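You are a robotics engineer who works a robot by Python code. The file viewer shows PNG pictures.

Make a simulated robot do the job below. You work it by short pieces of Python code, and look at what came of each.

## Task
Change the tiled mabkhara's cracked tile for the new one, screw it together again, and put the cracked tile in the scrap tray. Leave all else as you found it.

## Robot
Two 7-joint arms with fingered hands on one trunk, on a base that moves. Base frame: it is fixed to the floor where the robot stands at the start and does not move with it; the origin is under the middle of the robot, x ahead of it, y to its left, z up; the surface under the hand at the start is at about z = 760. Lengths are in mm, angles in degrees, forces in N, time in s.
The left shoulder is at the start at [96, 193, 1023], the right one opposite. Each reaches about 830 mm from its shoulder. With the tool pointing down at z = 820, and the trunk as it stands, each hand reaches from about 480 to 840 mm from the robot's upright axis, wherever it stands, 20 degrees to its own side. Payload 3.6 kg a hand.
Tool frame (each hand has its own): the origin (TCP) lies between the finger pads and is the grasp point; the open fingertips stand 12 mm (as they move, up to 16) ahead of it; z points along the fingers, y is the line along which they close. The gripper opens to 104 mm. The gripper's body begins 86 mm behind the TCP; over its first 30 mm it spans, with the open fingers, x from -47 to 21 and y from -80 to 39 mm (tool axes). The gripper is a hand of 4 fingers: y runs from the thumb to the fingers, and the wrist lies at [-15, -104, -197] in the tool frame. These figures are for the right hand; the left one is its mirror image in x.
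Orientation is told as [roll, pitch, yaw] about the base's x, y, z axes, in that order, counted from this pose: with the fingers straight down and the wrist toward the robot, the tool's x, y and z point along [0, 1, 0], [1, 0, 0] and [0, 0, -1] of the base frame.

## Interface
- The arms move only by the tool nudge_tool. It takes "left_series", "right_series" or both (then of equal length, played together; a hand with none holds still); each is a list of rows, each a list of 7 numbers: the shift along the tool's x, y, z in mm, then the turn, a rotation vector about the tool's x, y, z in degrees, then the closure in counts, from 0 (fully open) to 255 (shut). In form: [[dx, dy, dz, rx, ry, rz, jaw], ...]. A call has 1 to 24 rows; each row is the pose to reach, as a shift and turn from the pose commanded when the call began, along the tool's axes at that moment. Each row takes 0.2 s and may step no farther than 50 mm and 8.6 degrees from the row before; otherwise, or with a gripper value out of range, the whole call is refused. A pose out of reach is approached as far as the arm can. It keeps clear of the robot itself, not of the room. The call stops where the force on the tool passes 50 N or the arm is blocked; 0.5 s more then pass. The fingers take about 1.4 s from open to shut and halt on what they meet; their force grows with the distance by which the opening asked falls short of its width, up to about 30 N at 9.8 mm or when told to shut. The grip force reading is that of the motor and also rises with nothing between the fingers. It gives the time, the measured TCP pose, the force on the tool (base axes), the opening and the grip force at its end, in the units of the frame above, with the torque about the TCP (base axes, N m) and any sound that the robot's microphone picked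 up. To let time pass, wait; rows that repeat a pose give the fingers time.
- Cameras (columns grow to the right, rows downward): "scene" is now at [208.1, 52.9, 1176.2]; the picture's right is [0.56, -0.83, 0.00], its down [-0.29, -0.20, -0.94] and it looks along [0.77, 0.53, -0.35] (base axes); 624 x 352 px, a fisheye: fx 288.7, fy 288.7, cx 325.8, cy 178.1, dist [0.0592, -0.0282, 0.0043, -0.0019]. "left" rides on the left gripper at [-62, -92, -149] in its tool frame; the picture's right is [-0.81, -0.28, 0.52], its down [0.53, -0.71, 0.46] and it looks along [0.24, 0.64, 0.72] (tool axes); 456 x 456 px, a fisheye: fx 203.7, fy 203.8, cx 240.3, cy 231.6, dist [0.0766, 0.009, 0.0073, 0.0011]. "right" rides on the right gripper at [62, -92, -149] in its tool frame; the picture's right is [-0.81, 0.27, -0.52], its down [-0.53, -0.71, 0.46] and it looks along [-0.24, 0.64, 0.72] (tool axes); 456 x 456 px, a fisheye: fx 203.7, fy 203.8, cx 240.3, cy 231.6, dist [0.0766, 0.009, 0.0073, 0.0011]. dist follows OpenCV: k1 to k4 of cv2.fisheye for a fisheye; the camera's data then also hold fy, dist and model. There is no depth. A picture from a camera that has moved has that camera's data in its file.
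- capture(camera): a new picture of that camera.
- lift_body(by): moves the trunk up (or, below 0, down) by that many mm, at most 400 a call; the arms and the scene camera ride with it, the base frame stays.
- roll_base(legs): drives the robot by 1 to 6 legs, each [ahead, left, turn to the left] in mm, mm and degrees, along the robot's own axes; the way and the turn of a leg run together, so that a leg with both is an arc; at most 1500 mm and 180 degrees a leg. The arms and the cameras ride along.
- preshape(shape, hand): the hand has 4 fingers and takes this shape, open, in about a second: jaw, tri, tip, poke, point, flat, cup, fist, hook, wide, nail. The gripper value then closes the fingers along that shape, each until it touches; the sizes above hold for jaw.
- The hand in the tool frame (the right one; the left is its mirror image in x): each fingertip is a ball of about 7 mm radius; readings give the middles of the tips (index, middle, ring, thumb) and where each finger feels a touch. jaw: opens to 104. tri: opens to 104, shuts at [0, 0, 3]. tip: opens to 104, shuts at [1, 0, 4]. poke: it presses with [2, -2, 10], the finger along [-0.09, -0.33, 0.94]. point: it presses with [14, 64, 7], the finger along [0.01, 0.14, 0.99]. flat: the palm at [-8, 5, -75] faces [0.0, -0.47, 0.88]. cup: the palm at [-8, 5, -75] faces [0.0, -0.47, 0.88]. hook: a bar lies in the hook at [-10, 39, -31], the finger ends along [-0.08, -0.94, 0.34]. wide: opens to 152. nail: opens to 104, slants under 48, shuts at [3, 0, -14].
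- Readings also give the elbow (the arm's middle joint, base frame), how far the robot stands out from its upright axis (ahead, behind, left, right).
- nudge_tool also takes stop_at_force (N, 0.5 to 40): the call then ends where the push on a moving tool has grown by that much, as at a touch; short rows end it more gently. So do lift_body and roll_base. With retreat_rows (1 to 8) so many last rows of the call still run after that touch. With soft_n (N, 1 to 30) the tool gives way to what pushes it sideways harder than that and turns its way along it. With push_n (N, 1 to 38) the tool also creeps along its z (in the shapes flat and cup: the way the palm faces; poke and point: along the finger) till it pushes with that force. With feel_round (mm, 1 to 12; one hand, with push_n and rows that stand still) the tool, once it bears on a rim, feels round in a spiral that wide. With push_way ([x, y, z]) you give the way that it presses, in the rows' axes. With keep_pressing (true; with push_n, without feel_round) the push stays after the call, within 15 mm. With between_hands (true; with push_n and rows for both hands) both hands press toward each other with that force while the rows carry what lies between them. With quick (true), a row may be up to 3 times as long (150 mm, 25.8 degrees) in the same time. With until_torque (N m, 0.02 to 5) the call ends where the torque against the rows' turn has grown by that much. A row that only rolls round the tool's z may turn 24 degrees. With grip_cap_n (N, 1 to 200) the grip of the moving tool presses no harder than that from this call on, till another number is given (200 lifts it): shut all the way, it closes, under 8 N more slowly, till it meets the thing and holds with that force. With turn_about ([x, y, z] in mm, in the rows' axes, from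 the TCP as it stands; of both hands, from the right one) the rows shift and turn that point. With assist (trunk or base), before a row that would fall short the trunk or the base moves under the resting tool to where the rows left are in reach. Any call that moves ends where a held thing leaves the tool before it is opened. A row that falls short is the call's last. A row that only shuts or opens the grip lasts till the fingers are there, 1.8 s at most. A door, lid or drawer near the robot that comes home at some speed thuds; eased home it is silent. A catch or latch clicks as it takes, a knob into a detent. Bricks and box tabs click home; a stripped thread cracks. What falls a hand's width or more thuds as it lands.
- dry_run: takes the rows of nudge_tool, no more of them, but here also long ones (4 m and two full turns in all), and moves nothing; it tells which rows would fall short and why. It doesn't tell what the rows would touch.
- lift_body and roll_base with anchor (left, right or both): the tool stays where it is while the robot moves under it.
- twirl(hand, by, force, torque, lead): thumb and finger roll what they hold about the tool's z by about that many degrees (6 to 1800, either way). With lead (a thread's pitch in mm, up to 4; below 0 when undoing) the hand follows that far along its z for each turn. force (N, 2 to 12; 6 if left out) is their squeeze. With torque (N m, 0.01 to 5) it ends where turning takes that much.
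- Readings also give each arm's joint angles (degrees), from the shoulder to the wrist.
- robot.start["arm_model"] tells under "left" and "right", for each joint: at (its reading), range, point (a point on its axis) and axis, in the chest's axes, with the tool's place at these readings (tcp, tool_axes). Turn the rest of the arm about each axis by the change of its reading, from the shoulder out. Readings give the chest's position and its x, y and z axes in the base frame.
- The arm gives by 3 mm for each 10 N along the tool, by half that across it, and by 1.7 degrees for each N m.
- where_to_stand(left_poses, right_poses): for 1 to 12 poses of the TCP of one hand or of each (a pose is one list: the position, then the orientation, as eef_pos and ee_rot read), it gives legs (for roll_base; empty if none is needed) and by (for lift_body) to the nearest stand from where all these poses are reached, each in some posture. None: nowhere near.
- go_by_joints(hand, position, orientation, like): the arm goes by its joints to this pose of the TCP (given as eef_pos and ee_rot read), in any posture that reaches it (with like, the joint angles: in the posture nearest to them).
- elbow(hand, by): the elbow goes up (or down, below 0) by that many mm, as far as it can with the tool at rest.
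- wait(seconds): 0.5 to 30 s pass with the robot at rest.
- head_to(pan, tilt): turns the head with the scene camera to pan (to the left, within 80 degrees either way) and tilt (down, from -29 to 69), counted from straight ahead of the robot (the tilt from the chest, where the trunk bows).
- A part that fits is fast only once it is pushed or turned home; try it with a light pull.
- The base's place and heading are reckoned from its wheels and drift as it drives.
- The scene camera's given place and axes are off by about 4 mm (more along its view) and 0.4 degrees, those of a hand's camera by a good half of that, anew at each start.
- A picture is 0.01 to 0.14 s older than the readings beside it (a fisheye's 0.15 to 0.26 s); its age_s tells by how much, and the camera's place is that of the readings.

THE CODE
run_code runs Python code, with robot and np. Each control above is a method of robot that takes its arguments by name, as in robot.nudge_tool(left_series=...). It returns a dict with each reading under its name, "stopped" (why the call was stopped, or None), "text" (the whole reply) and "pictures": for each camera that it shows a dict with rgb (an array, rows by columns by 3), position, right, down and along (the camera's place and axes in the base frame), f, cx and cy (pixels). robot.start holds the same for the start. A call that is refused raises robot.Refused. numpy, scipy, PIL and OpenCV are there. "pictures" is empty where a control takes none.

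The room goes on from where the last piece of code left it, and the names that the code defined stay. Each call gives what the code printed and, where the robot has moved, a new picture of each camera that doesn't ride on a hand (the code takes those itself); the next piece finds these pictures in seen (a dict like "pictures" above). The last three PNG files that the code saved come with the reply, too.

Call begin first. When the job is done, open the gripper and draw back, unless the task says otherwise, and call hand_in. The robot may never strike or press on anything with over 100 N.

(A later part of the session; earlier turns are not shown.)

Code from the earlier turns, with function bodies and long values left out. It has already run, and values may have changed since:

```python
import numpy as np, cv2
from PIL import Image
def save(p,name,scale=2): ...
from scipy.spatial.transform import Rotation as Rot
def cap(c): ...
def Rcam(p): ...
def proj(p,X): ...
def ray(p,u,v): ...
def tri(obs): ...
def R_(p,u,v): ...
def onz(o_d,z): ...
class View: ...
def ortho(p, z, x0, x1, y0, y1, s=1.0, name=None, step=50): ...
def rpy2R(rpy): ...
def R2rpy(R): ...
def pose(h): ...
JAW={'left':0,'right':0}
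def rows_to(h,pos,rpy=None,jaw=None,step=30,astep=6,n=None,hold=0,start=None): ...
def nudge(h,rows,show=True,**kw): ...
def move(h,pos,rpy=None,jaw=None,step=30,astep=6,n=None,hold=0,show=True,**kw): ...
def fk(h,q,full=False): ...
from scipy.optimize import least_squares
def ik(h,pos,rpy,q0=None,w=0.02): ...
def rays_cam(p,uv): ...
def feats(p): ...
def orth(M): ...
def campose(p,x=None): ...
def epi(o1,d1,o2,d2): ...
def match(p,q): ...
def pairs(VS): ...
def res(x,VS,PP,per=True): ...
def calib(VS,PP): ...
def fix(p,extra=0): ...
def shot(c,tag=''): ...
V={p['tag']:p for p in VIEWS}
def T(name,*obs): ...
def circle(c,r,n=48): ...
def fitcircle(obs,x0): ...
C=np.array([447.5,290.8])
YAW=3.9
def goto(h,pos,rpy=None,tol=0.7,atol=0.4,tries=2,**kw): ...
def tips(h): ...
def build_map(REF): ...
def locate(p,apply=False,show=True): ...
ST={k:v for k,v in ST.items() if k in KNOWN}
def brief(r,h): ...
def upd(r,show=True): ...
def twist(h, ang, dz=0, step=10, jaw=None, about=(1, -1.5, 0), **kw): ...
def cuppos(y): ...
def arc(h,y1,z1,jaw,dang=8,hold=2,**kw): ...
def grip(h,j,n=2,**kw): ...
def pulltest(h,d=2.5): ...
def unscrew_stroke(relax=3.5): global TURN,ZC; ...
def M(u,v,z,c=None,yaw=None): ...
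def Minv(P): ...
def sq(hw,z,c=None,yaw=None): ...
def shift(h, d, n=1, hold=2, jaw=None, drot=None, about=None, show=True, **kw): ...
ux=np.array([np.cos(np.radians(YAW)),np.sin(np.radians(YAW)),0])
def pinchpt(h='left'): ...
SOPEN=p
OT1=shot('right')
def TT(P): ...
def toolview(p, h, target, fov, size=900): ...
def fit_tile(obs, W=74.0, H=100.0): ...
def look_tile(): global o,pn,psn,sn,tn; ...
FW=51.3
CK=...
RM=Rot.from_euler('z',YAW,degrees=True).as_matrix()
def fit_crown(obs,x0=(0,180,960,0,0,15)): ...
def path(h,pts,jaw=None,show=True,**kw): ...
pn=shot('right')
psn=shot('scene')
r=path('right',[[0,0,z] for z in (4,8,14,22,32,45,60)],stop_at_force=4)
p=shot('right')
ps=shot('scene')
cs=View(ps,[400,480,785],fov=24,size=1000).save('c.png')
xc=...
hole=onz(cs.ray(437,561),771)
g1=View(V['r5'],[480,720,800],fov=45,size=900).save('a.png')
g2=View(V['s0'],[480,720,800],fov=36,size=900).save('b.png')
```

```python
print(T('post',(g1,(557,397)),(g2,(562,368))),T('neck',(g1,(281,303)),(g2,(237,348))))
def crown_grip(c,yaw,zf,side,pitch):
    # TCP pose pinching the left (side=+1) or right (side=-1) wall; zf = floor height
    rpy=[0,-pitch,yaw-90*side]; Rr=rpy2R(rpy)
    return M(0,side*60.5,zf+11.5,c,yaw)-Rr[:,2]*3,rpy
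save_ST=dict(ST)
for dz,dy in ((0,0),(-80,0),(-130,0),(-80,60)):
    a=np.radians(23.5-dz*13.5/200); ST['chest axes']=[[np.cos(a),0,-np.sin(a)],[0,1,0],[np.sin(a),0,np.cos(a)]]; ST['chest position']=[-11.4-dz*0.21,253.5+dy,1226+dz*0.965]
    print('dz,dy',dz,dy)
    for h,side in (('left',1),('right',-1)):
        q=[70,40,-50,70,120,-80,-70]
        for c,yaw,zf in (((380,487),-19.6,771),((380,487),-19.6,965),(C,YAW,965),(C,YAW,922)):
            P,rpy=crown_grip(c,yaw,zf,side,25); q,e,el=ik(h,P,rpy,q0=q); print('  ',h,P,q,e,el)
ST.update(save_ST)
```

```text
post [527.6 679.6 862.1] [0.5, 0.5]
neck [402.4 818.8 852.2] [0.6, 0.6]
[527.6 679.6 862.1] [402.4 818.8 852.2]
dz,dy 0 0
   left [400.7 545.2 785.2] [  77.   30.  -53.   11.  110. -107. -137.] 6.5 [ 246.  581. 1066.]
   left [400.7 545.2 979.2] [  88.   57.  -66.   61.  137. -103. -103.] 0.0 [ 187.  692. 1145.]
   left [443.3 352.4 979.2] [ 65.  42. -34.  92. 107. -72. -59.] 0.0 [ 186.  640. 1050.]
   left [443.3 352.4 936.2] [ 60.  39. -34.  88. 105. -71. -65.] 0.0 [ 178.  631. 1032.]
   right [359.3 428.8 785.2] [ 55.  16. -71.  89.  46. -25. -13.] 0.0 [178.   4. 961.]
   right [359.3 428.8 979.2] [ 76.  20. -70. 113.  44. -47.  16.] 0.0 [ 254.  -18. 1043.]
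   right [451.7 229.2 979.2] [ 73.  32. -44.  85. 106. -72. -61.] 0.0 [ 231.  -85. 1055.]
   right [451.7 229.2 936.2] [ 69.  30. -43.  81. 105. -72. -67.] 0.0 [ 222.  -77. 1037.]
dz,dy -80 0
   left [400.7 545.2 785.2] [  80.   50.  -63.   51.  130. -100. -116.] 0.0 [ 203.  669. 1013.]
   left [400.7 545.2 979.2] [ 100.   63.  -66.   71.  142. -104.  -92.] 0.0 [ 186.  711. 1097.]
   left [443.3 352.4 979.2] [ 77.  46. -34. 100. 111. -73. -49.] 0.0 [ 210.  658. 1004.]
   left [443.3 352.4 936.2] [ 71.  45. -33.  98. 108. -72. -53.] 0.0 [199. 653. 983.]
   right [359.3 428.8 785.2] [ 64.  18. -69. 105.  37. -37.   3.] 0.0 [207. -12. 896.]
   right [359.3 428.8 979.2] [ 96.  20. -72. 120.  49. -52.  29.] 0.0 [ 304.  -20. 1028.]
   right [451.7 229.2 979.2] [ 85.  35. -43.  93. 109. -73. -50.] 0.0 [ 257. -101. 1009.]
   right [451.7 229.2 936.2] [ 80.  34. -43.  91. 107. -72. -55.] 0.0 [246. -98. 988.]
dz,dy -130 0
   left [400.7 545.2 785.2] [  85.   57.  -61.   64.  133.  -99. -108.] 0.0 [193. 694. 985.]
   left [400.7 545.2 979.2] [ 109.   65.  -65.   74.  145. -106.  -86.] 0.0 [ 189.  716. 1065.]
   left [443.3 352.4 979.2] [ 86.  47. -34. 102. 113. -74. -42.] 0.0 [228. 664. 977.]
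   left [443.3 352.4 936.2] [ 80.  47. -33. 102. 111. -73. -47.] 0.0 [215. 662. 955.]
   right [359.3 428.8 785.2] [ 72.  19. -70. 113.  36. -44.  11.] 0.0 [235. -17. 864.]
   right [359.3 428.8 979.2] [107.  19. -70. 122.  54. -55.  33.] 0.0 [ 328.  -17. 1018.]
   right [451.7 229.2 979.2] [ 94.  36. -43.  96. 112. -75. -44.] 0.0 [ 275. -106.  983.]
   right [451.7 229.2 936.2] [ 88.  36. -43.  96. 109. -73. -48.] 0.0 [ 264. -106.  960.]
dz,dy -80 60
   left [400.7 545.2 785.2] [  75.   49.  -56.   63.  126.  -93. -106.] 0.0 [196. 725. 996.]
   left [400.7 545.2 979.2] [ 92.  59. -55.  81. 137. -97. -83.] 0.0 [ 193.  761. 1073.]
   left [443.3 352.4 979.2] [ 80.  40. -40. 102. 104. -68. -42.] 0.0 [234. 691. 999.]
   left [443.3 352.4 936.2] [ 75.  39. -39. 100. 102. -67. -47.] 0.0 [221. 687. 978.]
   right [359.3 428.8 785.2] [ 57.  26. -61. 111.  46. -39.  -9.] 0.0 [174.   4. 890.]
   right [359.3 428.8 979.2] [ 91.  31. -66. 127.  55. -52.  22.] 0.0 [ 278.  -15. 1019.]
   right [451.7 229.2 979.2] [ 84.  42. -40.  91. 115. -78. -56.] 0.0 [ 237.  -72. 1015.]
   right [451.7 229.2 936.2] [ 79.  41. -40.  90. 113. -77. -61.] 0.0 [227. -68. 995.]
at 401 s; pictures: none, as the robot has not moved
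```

```python
CC=np.array([380.0,486.9]); CY=-19.6
GL,RL=crown_grip(CC,CY,771,1,30); GR,RR=crown_grip(CC,CY,771,-1,30); print(GL,RL,GR,RR)
move('left',[410,545,1070],[0,-40,-95],step=25,astep=5,jaw=190)
move('right',[380,200,1090],[0,-20,50],step=25,astep=5,jaw=190)
r=upd(robot.lift_body(by=-90),False); brief(r,'left'); brief(r,'right'); print(r['chest position'],r['head pan, tilt'])
r=upd(robot.head_to(pan=12,tilt=45),False); print(r['head pan, tilt'])
zl=rpy2R(RL)[:,2]
print(robot.dry_run(left_series=rows_to('left',GL-zl*60,RL,n=1)+rows_to('left',GL,RL,n=1))['text'])
goto('left',GL-zl*50+[0,0,30],RL,tries=0,step=20)
goto('left',GL-zl*45,RL,tries=0,step=10); print(ST['left_joint angles'],ST['left_elbow'],ST['chest position'])
upd(robot.wait(seconds=0.5),False)
def crown_lines(c,yaw,zf): return [sq(70.5,zf+24,c,yaw),sq(FW,zf,c,yaw)]
ps=shot('scene'); locate(ps,True); View(ps,[*CC,800],fov=32,size=1000).save('a.png',pts=tips('left'),lines=crown_lines(CC,CY,771))
pl=shot('left'); View(pl,GL-[0,20,0],fov=70,size=900).save('b.png',pts=tips('left'),lines=crown_lines(CC,CY,771))
```

```text
[400.8 545.3 785.1] [0, -30, -109.6] [359.2 428.5 785.1] [0, -30, 70.4]
left t 402.9 pos [409.4, 545.7, 1069.7] rot [-0.2, -39.9, -94.6] F [0.4, 0.2, 0.3] M [-0.02, 0.01, 0.04] w 25.8 ff 0.1 stopped None
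right t 405.2 pos [382.4, 200.6, 1089.5] rot [0.1, -19.9, 49.9] F [-0.8, -0.2, -0.2] M [0.0, -0.02, 0.04] w 24.3 ff 0.1 stopped None
left t 406.9 pos [408.0, 545.5, 980.5] rot [-0.1, -39.9, -95.1] F [-1.4, 1.0, -0.3] M [-0.03, 0.01, -0.03] w 25.9 ff 0.0 stopped None
right t 406.9 pos [380.4, 199.5, 1000.0] rot [0.3, -19.7, 49.9] F [0.2, 0.3, 0.7] M [0.03, -0.01, 0.01] w 24.3 ff 0.0 stopped None
[9.7, 253.7, 1136.5] [-0.1, 45.0]
[12.1, 45.0]
every row is in reach
left fingertips at the last pose, as now bent (base frame): [[387.0, 530.0, 791.0], [404.0, 524.0, 791.0], [437.0, 569.0, 830.0], [408.0, 561.0, 772.0]]
left t 410.0 pos [409.7, 568.2, 857.8] rot [0.1, -30.2, -109.3] F [0.3, -0.3, -0.4] M [0.0, 0.03, -0.04] w 25.9 ff 0.0 stopped None
left t 411.2 pos [408.7, 566.7, 824.3] rot [0.0, -30.2, -109.8] F [0.4, 0.1, 0.4] M [0.0, -0.04, 0.01] w 25.9 ff 0.0 stopped None
[80.8, 46.2, -41.1, 44.9, 119.9, -115.0, -110.6] [214.2, 659.9, 995.3] [10.3, 252.3, 1136.5]
scene n 402 inl 341 near 259 med 0.25 dpos [-0.1 -0.3  0.3] drot [-0.05, -0.04, -0.11] true-read TCP None
at 412 s; pictures: scene, a.png, b.png
```

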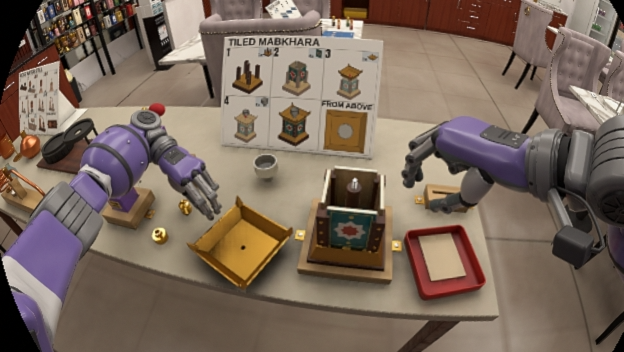

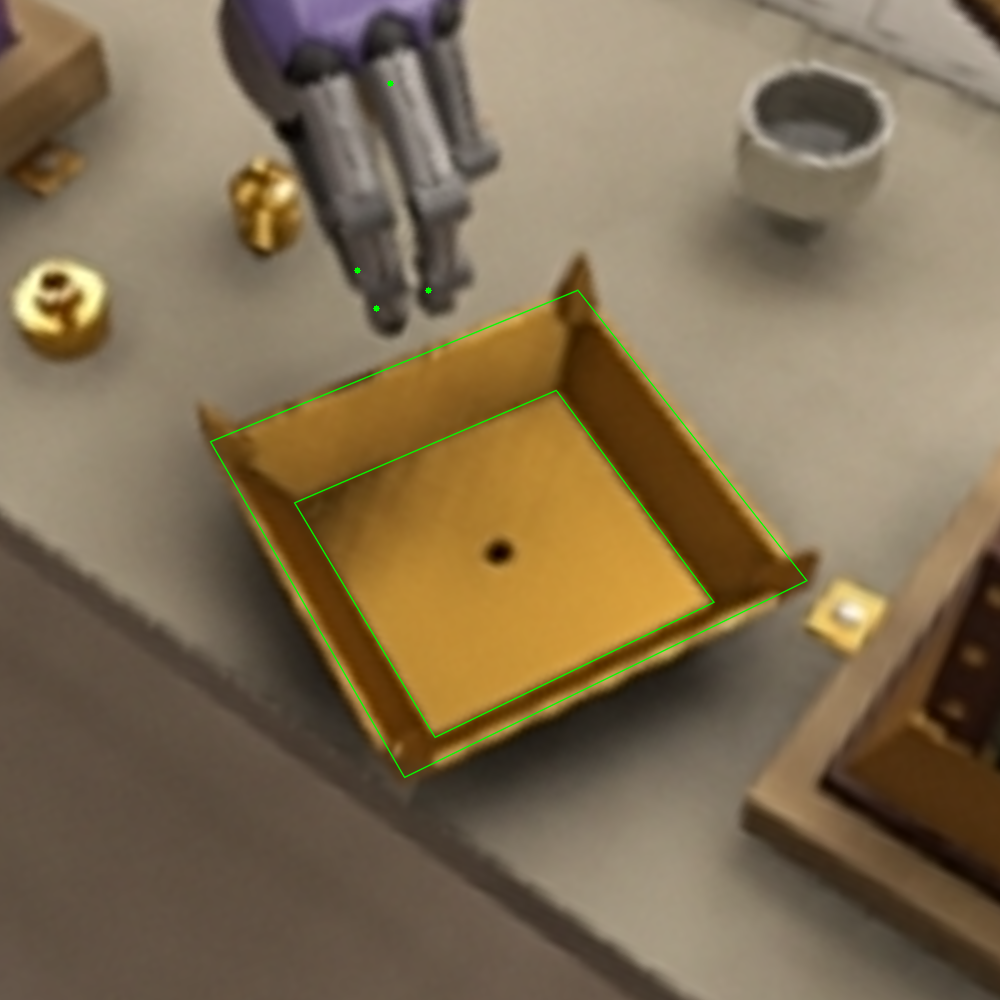

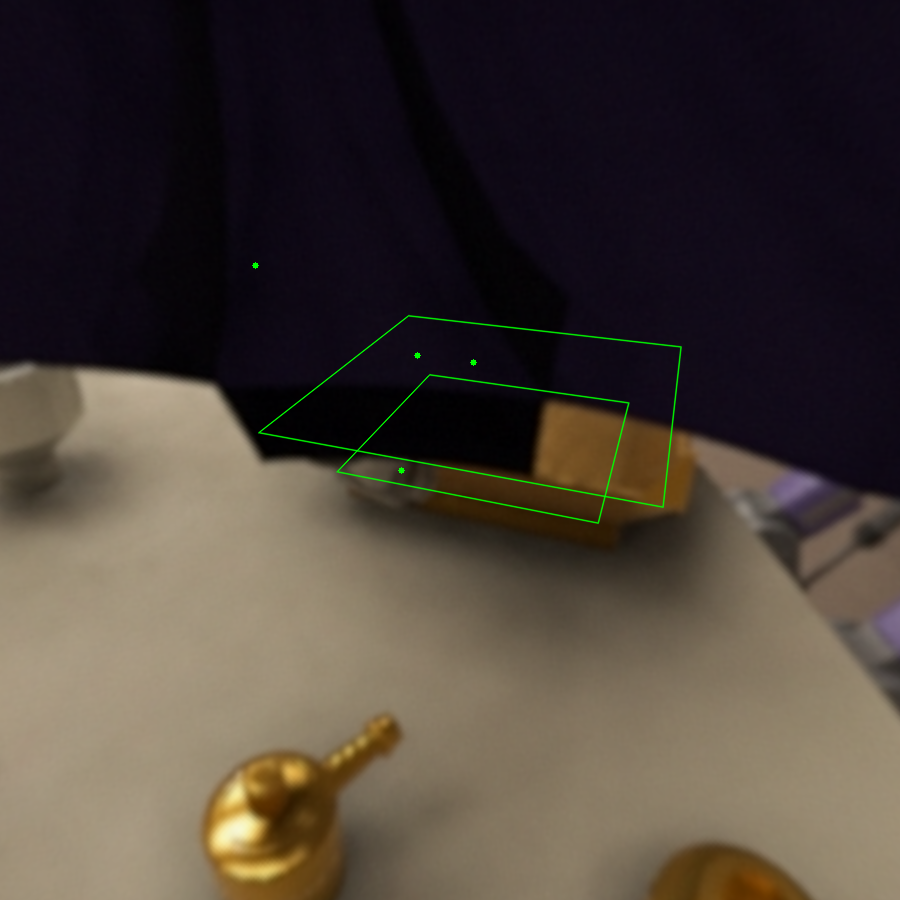

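```python
r=upd(robot.elbow(hand='left',by=55),False); brief(r,'left'); print(r['left_joint angles'],r['left_elbow'])
GL2=GL+np.array([-2,2.8,0.5])
move('left',GL2-zl*30,RL,n=3,jaw=198)
r=move('left',GL2,RL,step=4,hold=2,stop_at_force=3); print(r['left_joint angles'])
zr=rpy2R(RR)[:,2]
print(robot.dry_run(right_series=rows_to('right',[330,370,1000],RR,n=1)+rows_to('right',GR-zr*45,RR,n=1)+rows_to('right',GR,RR,n=1))['text'])
goto('right',[325,390,1000],RR,tries=0,step=20)
goto('right',[335,400,900],RR,tries=0,step=20)
goto('right',GR-zr*45,RR,tries=0,step=12); print(ST['right_joint angles'],ST['right_elbow'],ST['chest position'])
upd(robot.wait(seconds=0.5),False)
ps=shot('scene'); locate(ps,True); View(ps,[*CC,800],fov=32,size=1000).save('a.png',pts=np.vstack([tips('left'),tips('right')]))
pr=shot('right'); o=locate(pr); View(pr,GR+[10,30,0],fov=70,size=900).save('b.png',pts=tips('right'),lines=crown_lines(CC,CY,771))
```

```text
left t 413.2 pos [408.9, 567.1, 824.8] rot [0.1, -30.1, -109.8] F [0.1, -0.6, 0.0] M [-0.03, 0.0, -0.02] w 25.9 ff 0.1 stopped None
[99.5, 52.1, -89.5, 45.4, 150.1, -104.7, -121.2] [224.5, 674.8, 1042.7]
left t 414.1 pos [402.9, 561.5, 812.1] rot [0.0, -30.1, -109.8] F [0.0, -0.7, -0.8] M [0.0, 0.0, 0.0] w 22.4 ff 0.1 stopped None
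left t 416.3 pos [399.9, 549.7, 785.7] rot [-0.1, -29.6, -109.6] F [0.34, -0.11, -0.01] M [0.0, -0.01, -0.03] w 23.1 ff 0.0 stopped None
[94.7, 51.2, -88.3, 47.5, 148.9, -99.9, -123.0]
every row is in reach
right fingertips at the last pose, as now bent (base frame): [[357.0, 451.0, 792.0], [373.0, 445.0, 792.0], [371.0, 389.0, 830.0], [354.0, 414.0, 772.0]]
right t 418.7 pos [324.0, 390.6, 999.0] rot [-0.3, -30.0, 70.5] F [-0.6, 0.6, 0.1] M [-0.02, 0.01, 0.01] w 24.3 ff 0.1 stopped None
right t 420.3 pos [334.6, 398.5, 900.1] rot [0.2, -30.2, 70.2] F [0.3, 0.0, -0.8] M [0.03, 0.02, -0.01] w 24.3 ff 0.1 stopped None
right t 422.1 pos [352.2, 409.4, 823.4] rot [0.0, -29.6, 70.3] F [0.1, -0.4, -0.2] M [0.01, 0.02, 0.01] w 24.3 ff 0.0 stopped None
[69.2, 25.2, -69.5, 115.7, 35.3, -36.6, 10.8] [218.6, -46.1, 895.1] [9.2, 253.5, 1135.5]
scene n 423 inl 351 near 265 med 0.27 dpos [ 0.6 -0.4  0.2] drot [-0.05, -0.02, -0.09] true-read TCP None
right n 96 inl 63 near 0 med 0.58 dpos [  23.7 -129.2   27.8] drot [-0.83, 0.11, 1.06] true-read TCP [  21.2 -128.4   25.8]
at 423 s; pictures: scene, a.png, b.png
```

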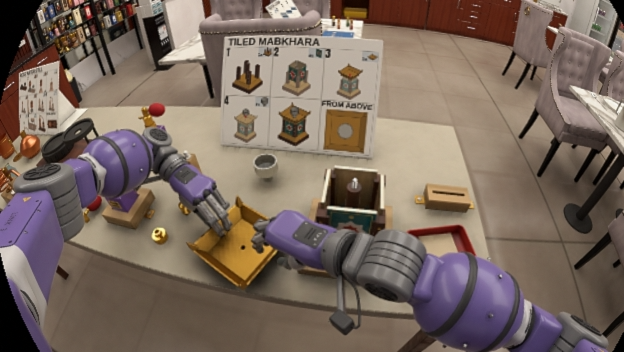

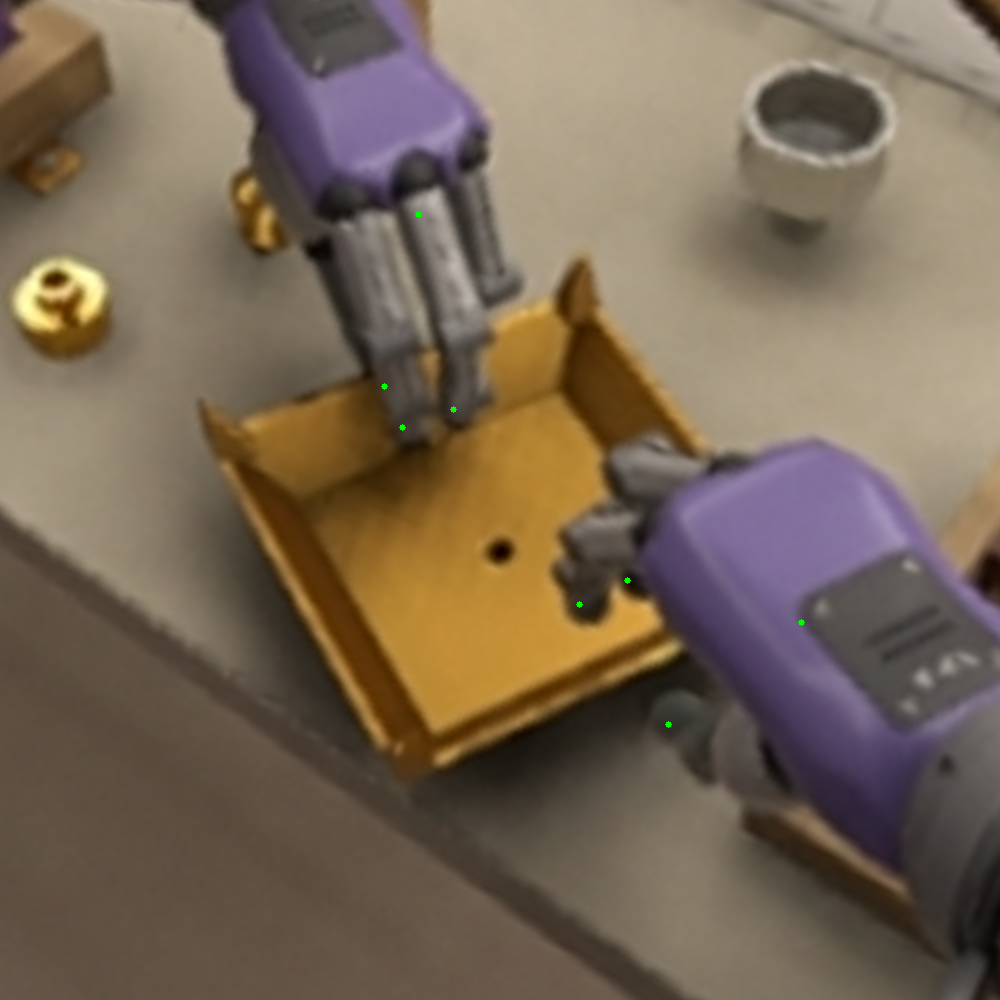

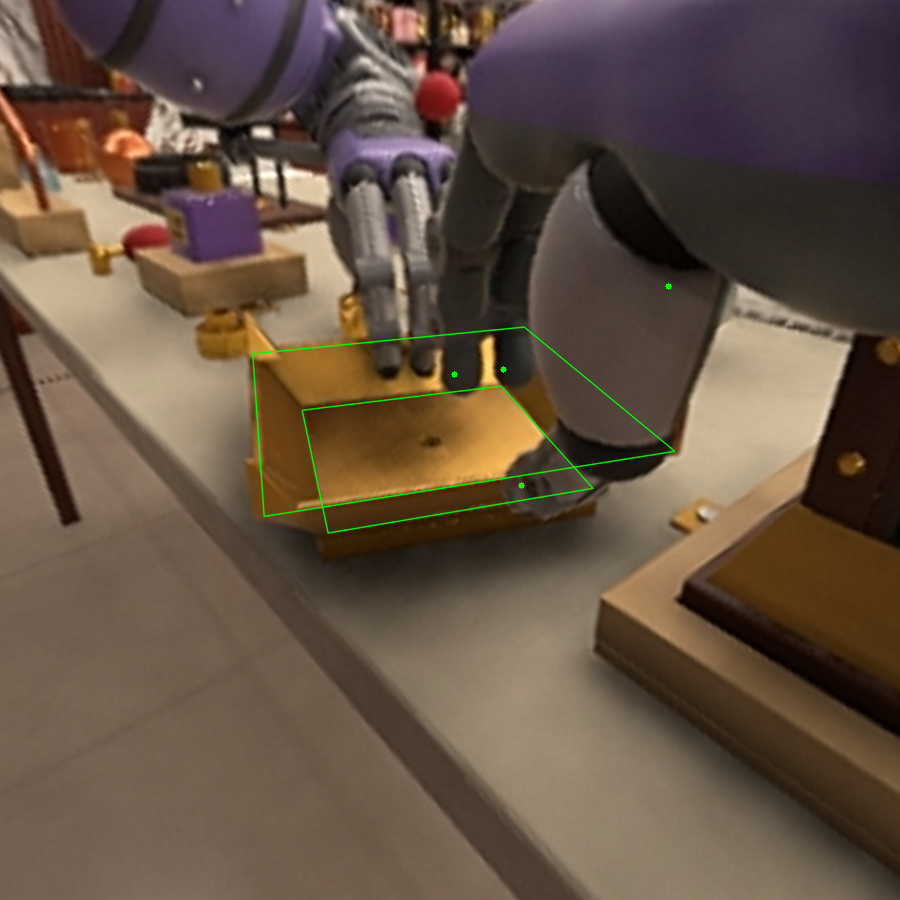

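```python
move('right',GR-zr*33,RR,n=2,jaw=198)
r=move('right',GR+[-0.5,-1,0],RR,step=4,hold=2,stop_at_force=3)
def both(rl,rr,show=True,**kw):
    r=robot.nudge_tool(left_series=rl,right_series=rr,**kw); upd(r,False); JAW['left']=rl[-1][6]; JAW['right']=rr[-1][6]
    if show: brief(r,'left'); brief(r,'right')
    return r
if not r['stopped']:
    for j in (222,236):
        r=both([[0,0,0,0,0,0,j]]*3,[[0,0,0,0,0,0,j]]*3,grip_cap_n=14)
    r=both([[0,0,0,0,0,0,255]]*4,[[0,0,0,0,0,0,255]]*4,grip_cap_n=14); print(r.get('left_touch'),r.get('right_touch'))
ps=shot('scene'); View(ps,[*CC,800],fov=32,size=1000).save('a.png')
pr=shot('right'); View(pr,GR+[10,30,0],fov=70,size=900).save('b.png')
```

```text
right t 423.4 pos [354.7, 413.0, 815.7] rot [0.3, -30.1, 70.5] F [0.1, -0.7, 0.4] M [0.01, -0.01, 0.02] w 23.2 ff 0.1 stopped None
right t 425.8 pos [357.9, 427.8, 783.1] rot [-0.1, -30.3, 70.5] F [0.12, -0.26, -0.21] M [0.01, 0.0, -0.02] w 23.2 ff 0.1 stopped None
left t 426.8 pos [399.9, 549.8, 785.7] rot [-0.1, -29.6, -109.6] F [0.07, 0.16, 0.12] M [-0.01, 0.0, -0.03] w 14.1 ff 0.1 stopped None
right t 426.8 pos [357.9, 427.7, 783.2] rot [-0.1, -30.3, 70.5] F [0.11, 0.02, 0.02] M [0.0, 0.02, -0.02] w 13.0 ff 0.1 stopped None
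left t 428.7 pos [399.8, 549.7, 785.9] rot [-0.1, -29.6, -109.6] F [-0.33, -0.24, 0.24] M [-0.02, 0.0, 0.03] w 6.0 ff 0.1 stopped None
   tips [[-9.4, 10.6, 4.6], [8.9, 10.9, 3.9], [25.2, -7.1, -54.9], [-0.9, -12.3, 2.3]] touch [True, True, False, False]
right t 428.7 pos [357.7, 428.2, 785.1] rot [-0.1, -30.3, 70.5] F [-0.03, 0.26, 0.17] M [0.01, 0.01, 0.0] w 6.4 ff 1.7 stopped None
   tips [[8.5, 9.1, 2.9], [-9.3, 9.4, 3.6], [-24.5, -6.1, -64.0], [-0.1, -6.9, 2.1]] touch [True, True, False, True]
left t 430.2 pos [399.2, 548.0, 786.1] rot [-0.2, -29.8, -109.7] F [-0.93, -1.84, 0.24] M [-0.05, 0.05, 0.01] w 3.2 ff 14.2 stopped None
   tips [[-7.2, 8.6, 3.6], [8.2, 8.4, 3.5], [25.3, -6.5, -62.9], [0.0, -4.0, 2.1]] touch [True, True, False, True]
right t 430.2 pos [357.9, 428.4, 784.8] rot [-0.1, -30.4, 70.4] F [0.5, 1.43, 1.0] M [0.05, -0.02, -0.02] w 5.0 ff 14.0 stopped None
   tips [[8.2, 7.6, 2.9], [-9.0, 8.3, 3.0], [-25.8, -4.3, -64.8], [-0.3, -4.5, 0.8]] touch [True, True, False, True]
[[-8.1, 4.1, 5.5], [8.0, 4.9, 3.4], None, [0.3, 1.6, 1.1]] [[8.6, 4.2, 4.2], [-8.9, 2.8, 3.0], None, [-0.4, 0.9, -0.6]]
at 430 s; pictures: scene, a.png, b.png
```

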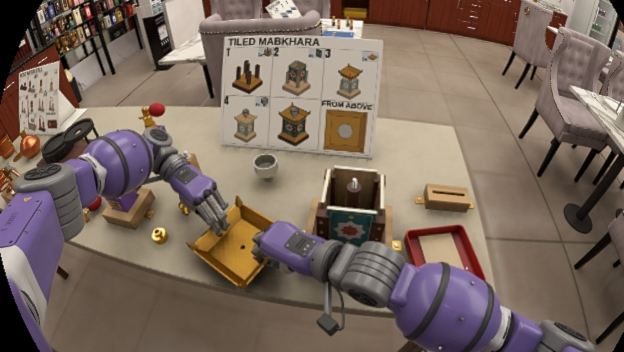

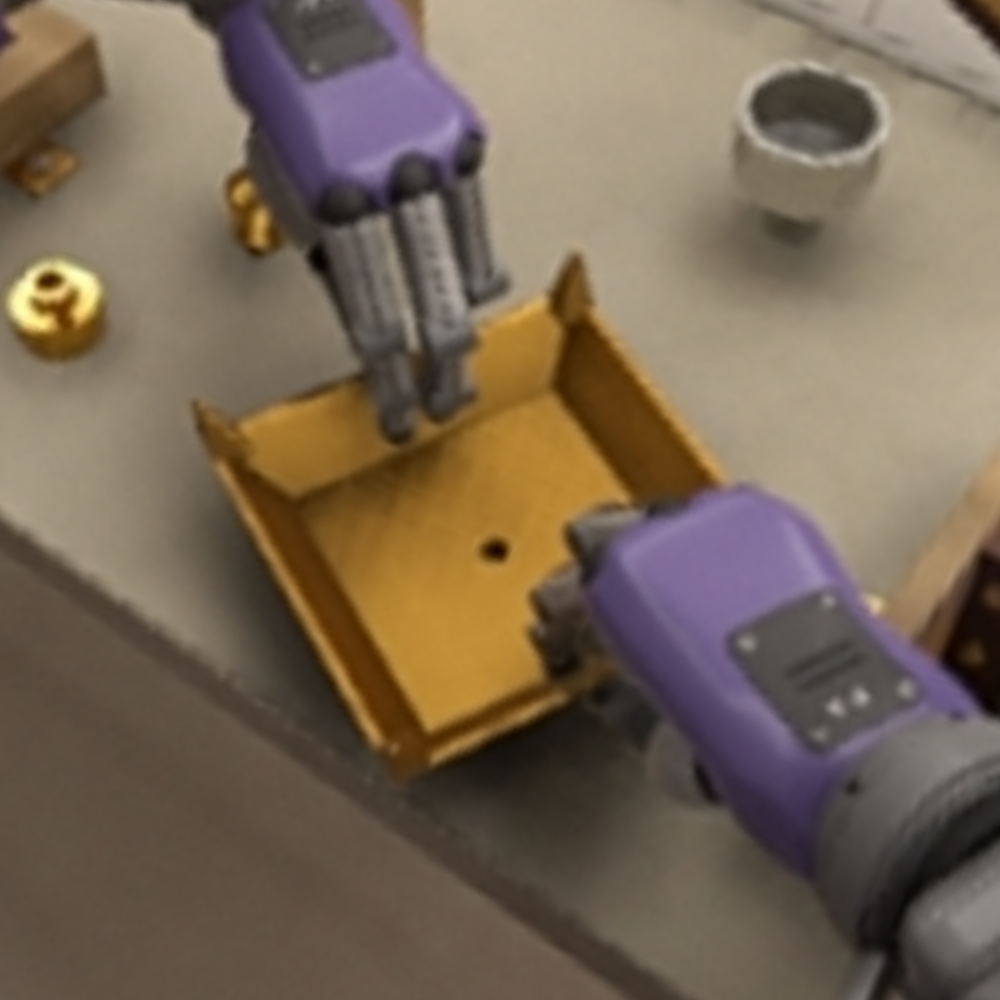

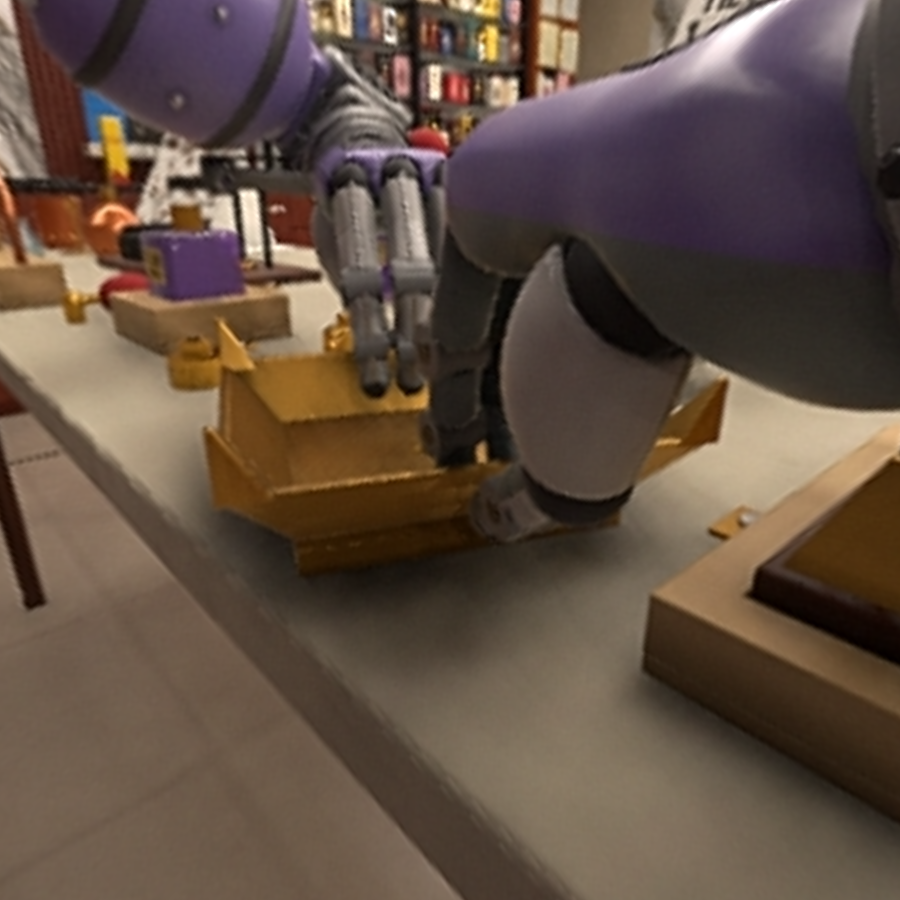

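```python
def rigid_rows(d,rv=(0,0,0),n=5,hold=1,ease=False,c=None,steps=None):
    PL,_=pose('left'); PR,_=pose('right'); c=(PL+PR)/2 if c is None else np.array(c); out=[]
    if steps is None:
        ss=[(0.5-0.5*np.cos(np.pi*i/n)) if ease else i/n for i in range(1,n+1)]
        steps=[(np.array(d,float)*s,np.array(rv,float)*s) for s in ss]
    for h in ('left','right'):
        P,Rr=pose(h); rows=[]
        for dd,rr in steps:
            dR=Rot.from_rotvec(np.radians(rr)).as_matrix(); Pn=c+dd+dR@(P-c)
            rows.append([*map(float,Rr.T@(Pn-P)),*map(float,Rr.T@np.array(rr,float)),JAW[h]])
        out.append(rows+[rows[-1]]*hold)
    return out
dxy=np.r_[C-CC,0]
st=[(np.array([0,0,z]),np.zeros(3)) for z in (50,100,150,190)]+[(dxy*s+[0,0,190],np.array([0,0,23.5*s])) for s in (.25,.5,.75,1)]+[(dxy+[0,0,150],np.array([0,0,23.5]))]
rl,rr=rigid_rows(None,steps=st,hold=0)
print(robot.dry_run(left_series=rl,right_series=rr)['text'])
r=both(*rigid_rows([0,0,15],n=5,hold=3))
ps=shot('scene'); View(ps,[*CC,800],fov=32,size=1000).save('a.png')
pr=shot('right'); View(pr,GR+[10,30,15],fov=70,size=900).save('b.png')
```

```text
every row is in reach
left fingertips at the last pose, as now bent (base frame): [[435.0, 346.0, 936.0], [451.0, 348.0, 936.0], [465.0, 395.0, 986.0], [442.0, 359.0, 931.0]]
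right fingertips at the last pose, as now bent (base frame): [[443.0, 237.0, 936.0], [459.0, 238.0, 937.0], [478.0, 194.0, 990.0], [451.0, 225.0, 932.0]]
left t 432.1 pos [401.2, 548.1, 799.7] rot [-0.2, -29.7, -109.7] F [-0.61, -1.17, -0.98] M [-0.03, 0.02, -0.02] w 3.3 ff 14.2 stopped None
   tips [[-8.0, 8.0, 3.7], [8.2, 8.4, 3.5], [24.5, -5.0, -66.1], [0.0, -4.0, 2.1]] touch [True, True, False, True]
right t 432.1 pos [358.1, 428.3, 799.1] rot [-0.1, -30.3, 70.4] F [0.58, 1.48, -1.12] M [0.01, 0.01, 0.02] w 3.3 ff 13.9 stopped None
   tips [[8.2, 7.6, 2.9], [-9.0, 8.3, 3.0], [-25.8, -4.3, -64.8], [0.3, -4.8, 1.5]] touch [True, True, False, True]
at 432 s; pictures: scene, a.png, b.png
```

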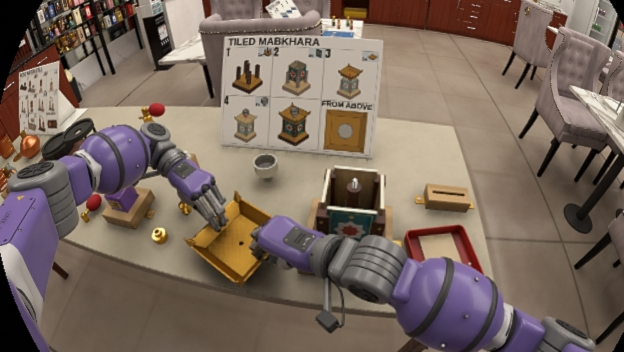

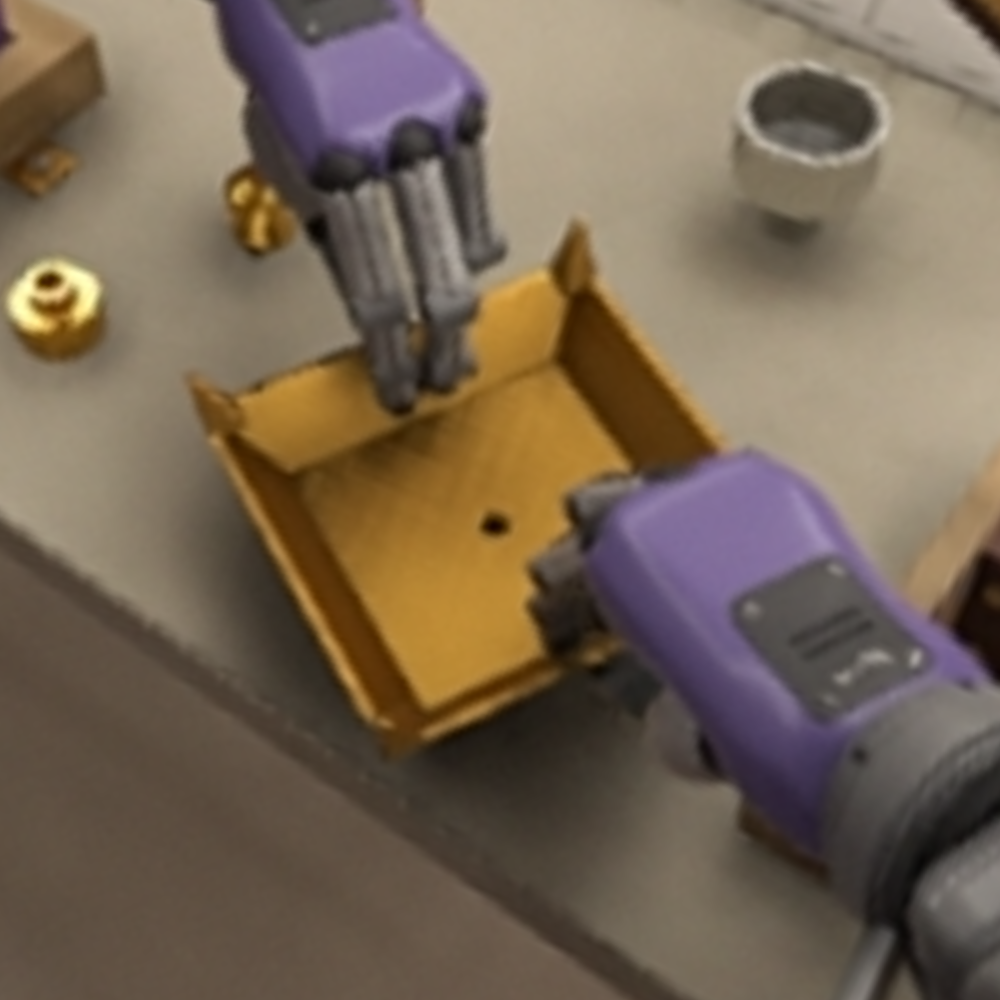

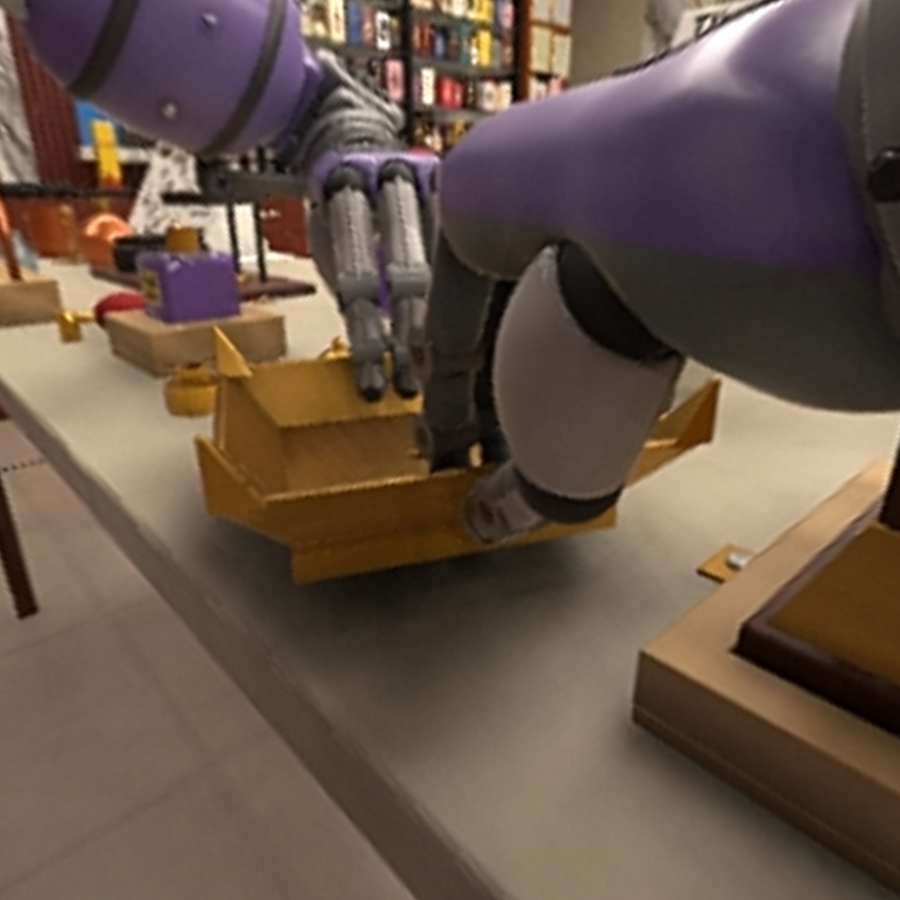

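```python
r=both(*rigid_rows([0,0,178],n=18,hold=1,ease=True)); print(r['left_joint angles'],r['right_joint angles'],r['chest position'])
ok=not r['stopped'] and np.linalg.norm(r['left_wrist_force'])<8 and r.get('left_touch') and r.get('right_touch')
if ok:
    r=both(*rigid_rows(dxy,[0,0,23.5],n=22,hold=2,ease=True)); print(r['left_joint angles'],r['right_joint angles'],r['chest position'])
ps=shot('scene'); locate(ps,True); cs=View(ps,[*C,940],fov=30,size=1000).save('a.png')
pr=shot('right'); cr=View(pr,M(0,-20,935),fov=60,size=900).save('b.png')
pl=shot('left'); cl=View(pl,M(0,20,935),fov=60,size=900).save('c.png')
```

```text
left t 436.0 pos [400.1, 548.0, 977.1] rot [-0.2, -29.7, -109.7] F [-1.2, -2.0, -1.7] M [-0.06, 0.02, 0.02] w 2.2 ff 14.1 stopped None
   tips [[-8.0, 8.0, 3.7], [8.0, 8.2, 3.2], [24.5, -5.0, -66.1], [-0.1, -4.0, 1.8]] touch [True, True, False, True]
right t 436.0 pos [357.7, 428.2, 976.2] rot [-0.1, -30.3, 70.5] F [1.1, 0.4, -1.1] M [0.05, 0.0, 0.0] w 2.6 ff 14.2 stopped None
   tips [[8.2, 7.6, 2.9], [-9.0, 8.3, 3.0], [-25.8, -4.3, -64.8], [-0.5, -5.1, 1.3]] touch [True, True, False, True]
[111.4, 63.4, -80.4, 68.4, 151.3, -103.9, -96.7] [84.7, 17.8, -60.3, 123.2, 45.0, -56.6, 20.1] [11.2, 254.4, 1136.6]
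left t 440.9 pos [441.2, 354.5, 978.9] rot [-0.1, -29.9, -86.2] F [-0.51, -2.23, -1.37] M [-0.02, -0.05, -0.01] w 2.2 ff 13.9 stopped None
   tips [[-8.0, 8.0, 3.7], [8.0, 8.2, 3.2], [24.5, -5.0, -66.1], [-0.1, -4.0, 1.8]] touch [True, True, False, True]
right t 440.9 pos [451.1, 230.6, 977.9] rot [-0.2, -30.2, 93.8] F [-0.63, 1.81, -1.54] M [0.01, 0.0, -0.01] w 2.4 ff 13.6 stopped None
   tips [[7.6, 6.8, 4.2], [-7.6, 7.0, 3.3], [-25.8, -4.3, -64.8], [0.2, -5.1, 2.2]] touch [True, True, False, True]
[113.3, 60.4, -84.5, 100.0, 146.3, -51.0, -70.7] [87.7, 38.7, -45.3, 94.5, 116.5, -68.1, -52.9] [10.4, 253.3, 1135.1]
scene n 311 inl 256 near 183 med 0.26 dpos [-0.1 -0.4  0.4] drot [-0.06, -0.04, -0.1] true-read TCP None
at 441 s; pictures: scene, a.png, b.png, c.png
```

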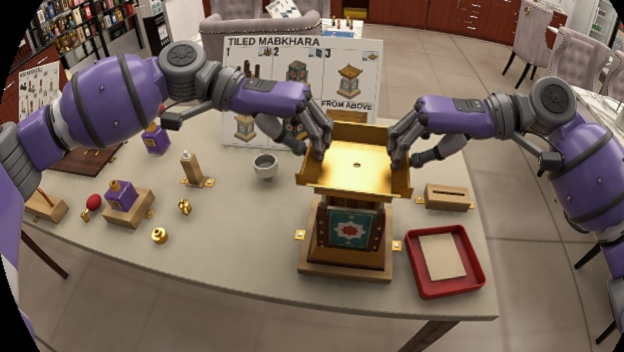

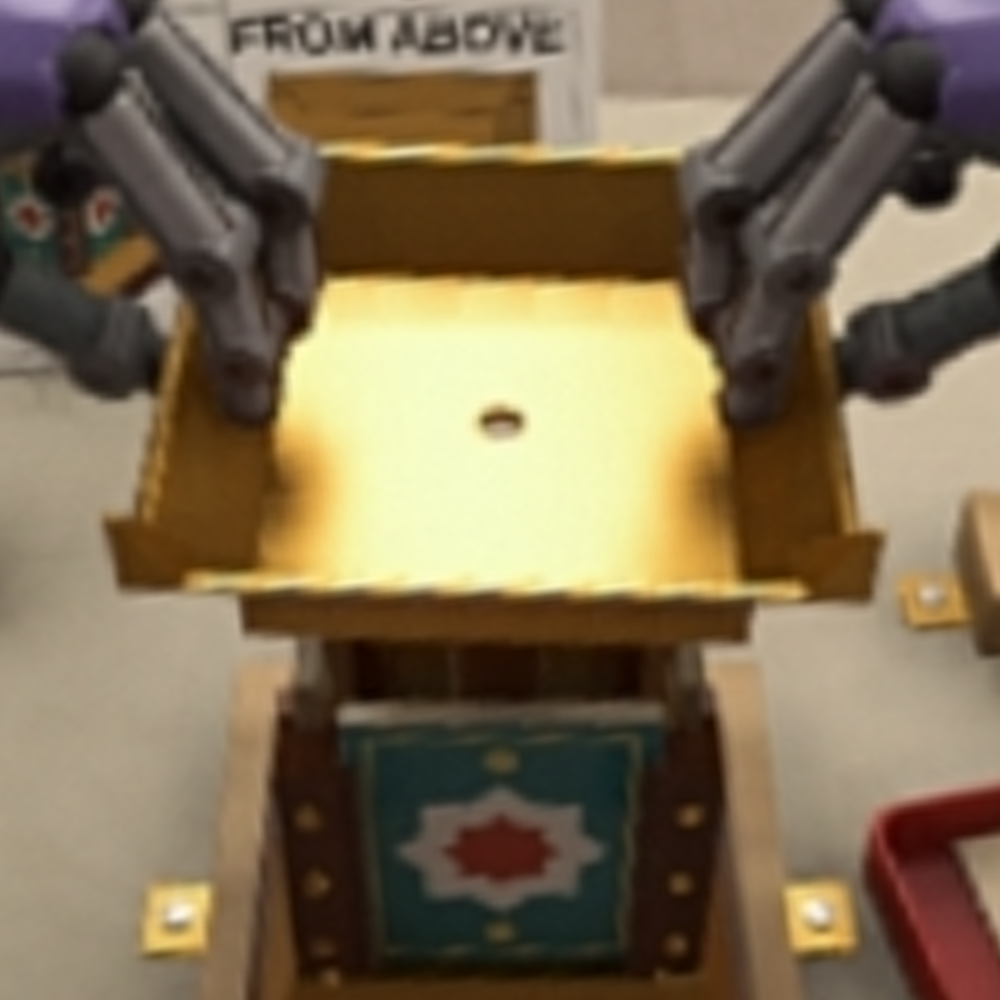

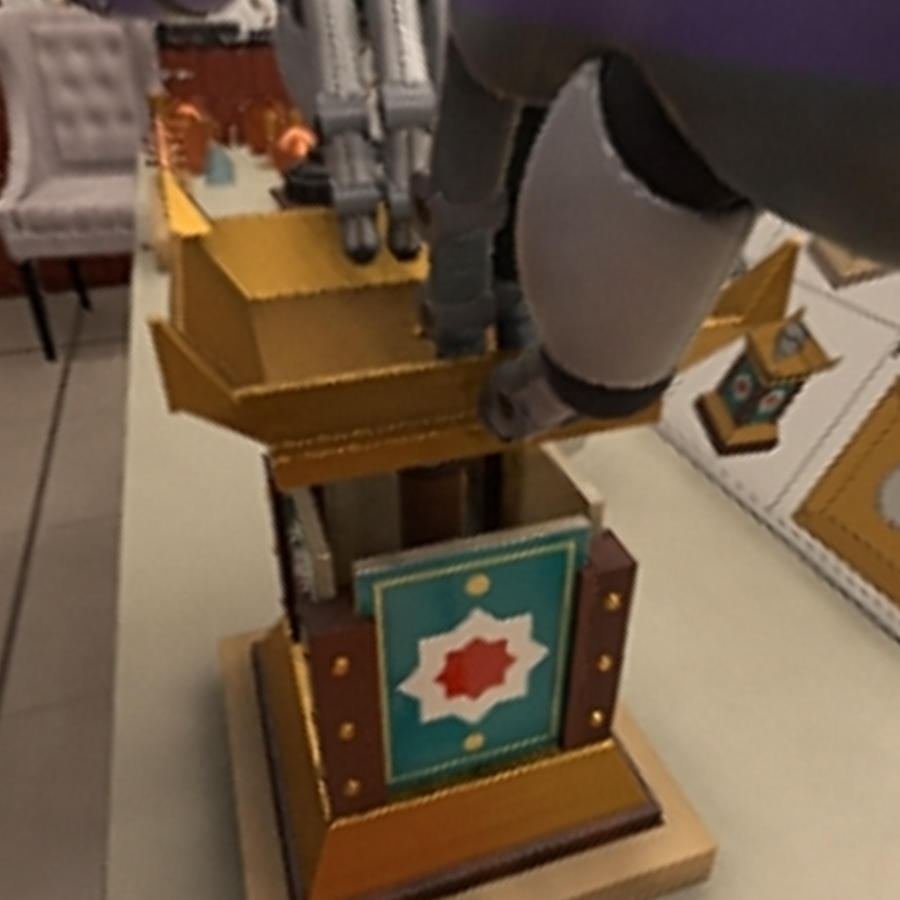

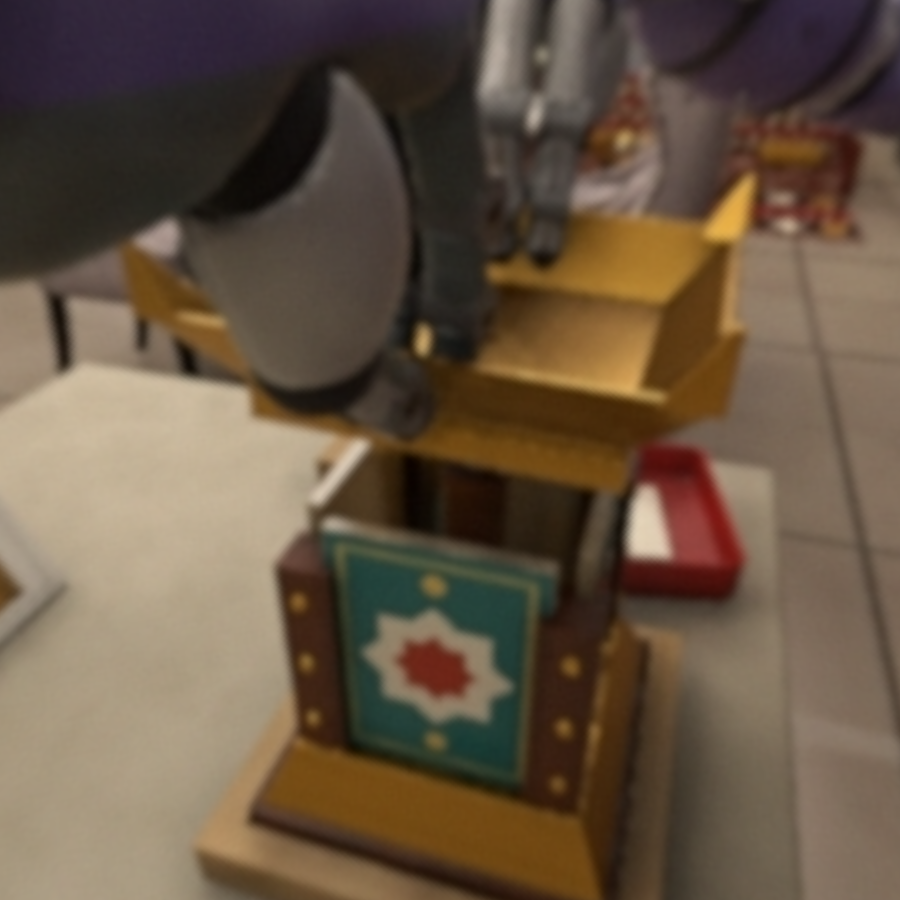

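```python
CK.update({'sNL':[-53,53,-11],'sNR':[-53,-53,-11],'sFL':[53,53,-11],'sFR':[53,-53,-11]})
def joint_fit(obs,z0=965):
    # obs: list of (view, sigma_pos, crown dict, body dict)
    def body(k,g):
        f,zt,z1,z2,w=g
        face={'n':lambda a,z:(-f,a,z),'r':lambda a,z:(a,-f,z),'l':lambda a,z:(a,f,z)}[k[0]]
        return M(*{'+':face(w,zt),'-':face(-w,zt),'1':face(0,z1),'2':face(0,z2)}[k[1]])
    g0=np.array([47.8,916,903,829,37]); gs=np.array([.5,1,3,3,.5])
    def f(x):
        Rr=RM@Rot.from_rotvec(np.radians(x[3:6])).as_matrix(); o_=M(*x[:3]); g=x[6:11]; out=list((g-g0)/gs)
        sk=x[11:14]; out+=list((sk-[53,-11,70.8])/[1,1,.5])
        for i,(v,sp,dc,db) in enumerate(obs):
            e=x[14+6*i:20+6*i]; out+=list(e[:3]/sp)+list(e[3:]/(sp*0.15)); dR=Rot.from_rotvec(np.radians(e[3:])).as_matrix(); oc=v.p['position']
            def pj(Xw): return v.proj(oc+dR.T@(Xw-oc-e[:3]))[0]
            for k,uv in dc.items():
                K=np.array(CK[k],float)
                if k[0]=='s': K=np.r_[np.sign(K[:2])*sk[0],sk[1]]
                if k[0]=='t': K[:2]=np.sign(K[:2])*sk[2]
                out+=list((pj(o_+Rr@K)-uv)/v.f*v.p['f']/0.5)
            for k,uv in db.items(): out+=list((pj(body(k,g))-uv)/v.f*v.p['f']/0.5)
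        return np.array(out)
    x0=np.r_[0,0,z0,0,0,0,g0,53,-11,70.8,np.zeros(6*len(obs))]
    s=least_squares(f,x0,loss='soft_l1'); sd=np.sqrt(np.diag(np.linalg.inv(s.jac.T@s.jac)))
    print('crown',np.round(s.x[:6],2).tolist(),'sd',np.round(sd[:6],2).tolist(),'geom',s.x[6:14],'maxres',np.abs(s.fun).max().round(1),'rms',s.fun.std().round(2)); print(s.x[14:].reshape(-1,6)); return s.x
xj=joint_fit([(cs,0.7,{'h':(501,421),'tNL':(105,512),'tNR':(883,532),'sNL':(243,631),'sNR':(749,644)},{'n+':(340,727),'n-':(662,733),'n1':(501,761),'n2':(499,931)}),
 (cr,2.5,{'tNR':(150,319),'tNL':(163,172),'tFR':(795,242),'sNR':(277,490),'sFR':(661,421),'fNL':(250,299)},{'r-':(356,578),'r+':(591,527),'r1':(477,584),'r2':(474,742)}),
 (cl,4,{'tNL':(746,328),'tNR':(753,172),'tFL':(124,246),'sFL':(252,414),'sNL':(623,492),'fNR':(667,305)},{'l+':(322,531),'l-':(557,579),'l1':(434,585),'l2':(435,741)})])
```

```text
crown [-1.24, -0.83, 964.7, 0.0, -1.26, -1.63] sd [0.39, 0.41, 0.98, 0.27, 0.29, 0.25] geom [ 48.1 915.3 903.  830.5  37.   53.3 -10.9  71.1] maxres 3.0 rms 0.7
[[ 0.1  0.   0.  -0.  -0.   0. ]
 [-0.1 -2.1  1.9 -0.1  0.2 -0. ]
 [ 5.2  1.   2.   0.4  0.1 -0.4]]
at 441 s; pictures: none, as the robot has not moved
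```

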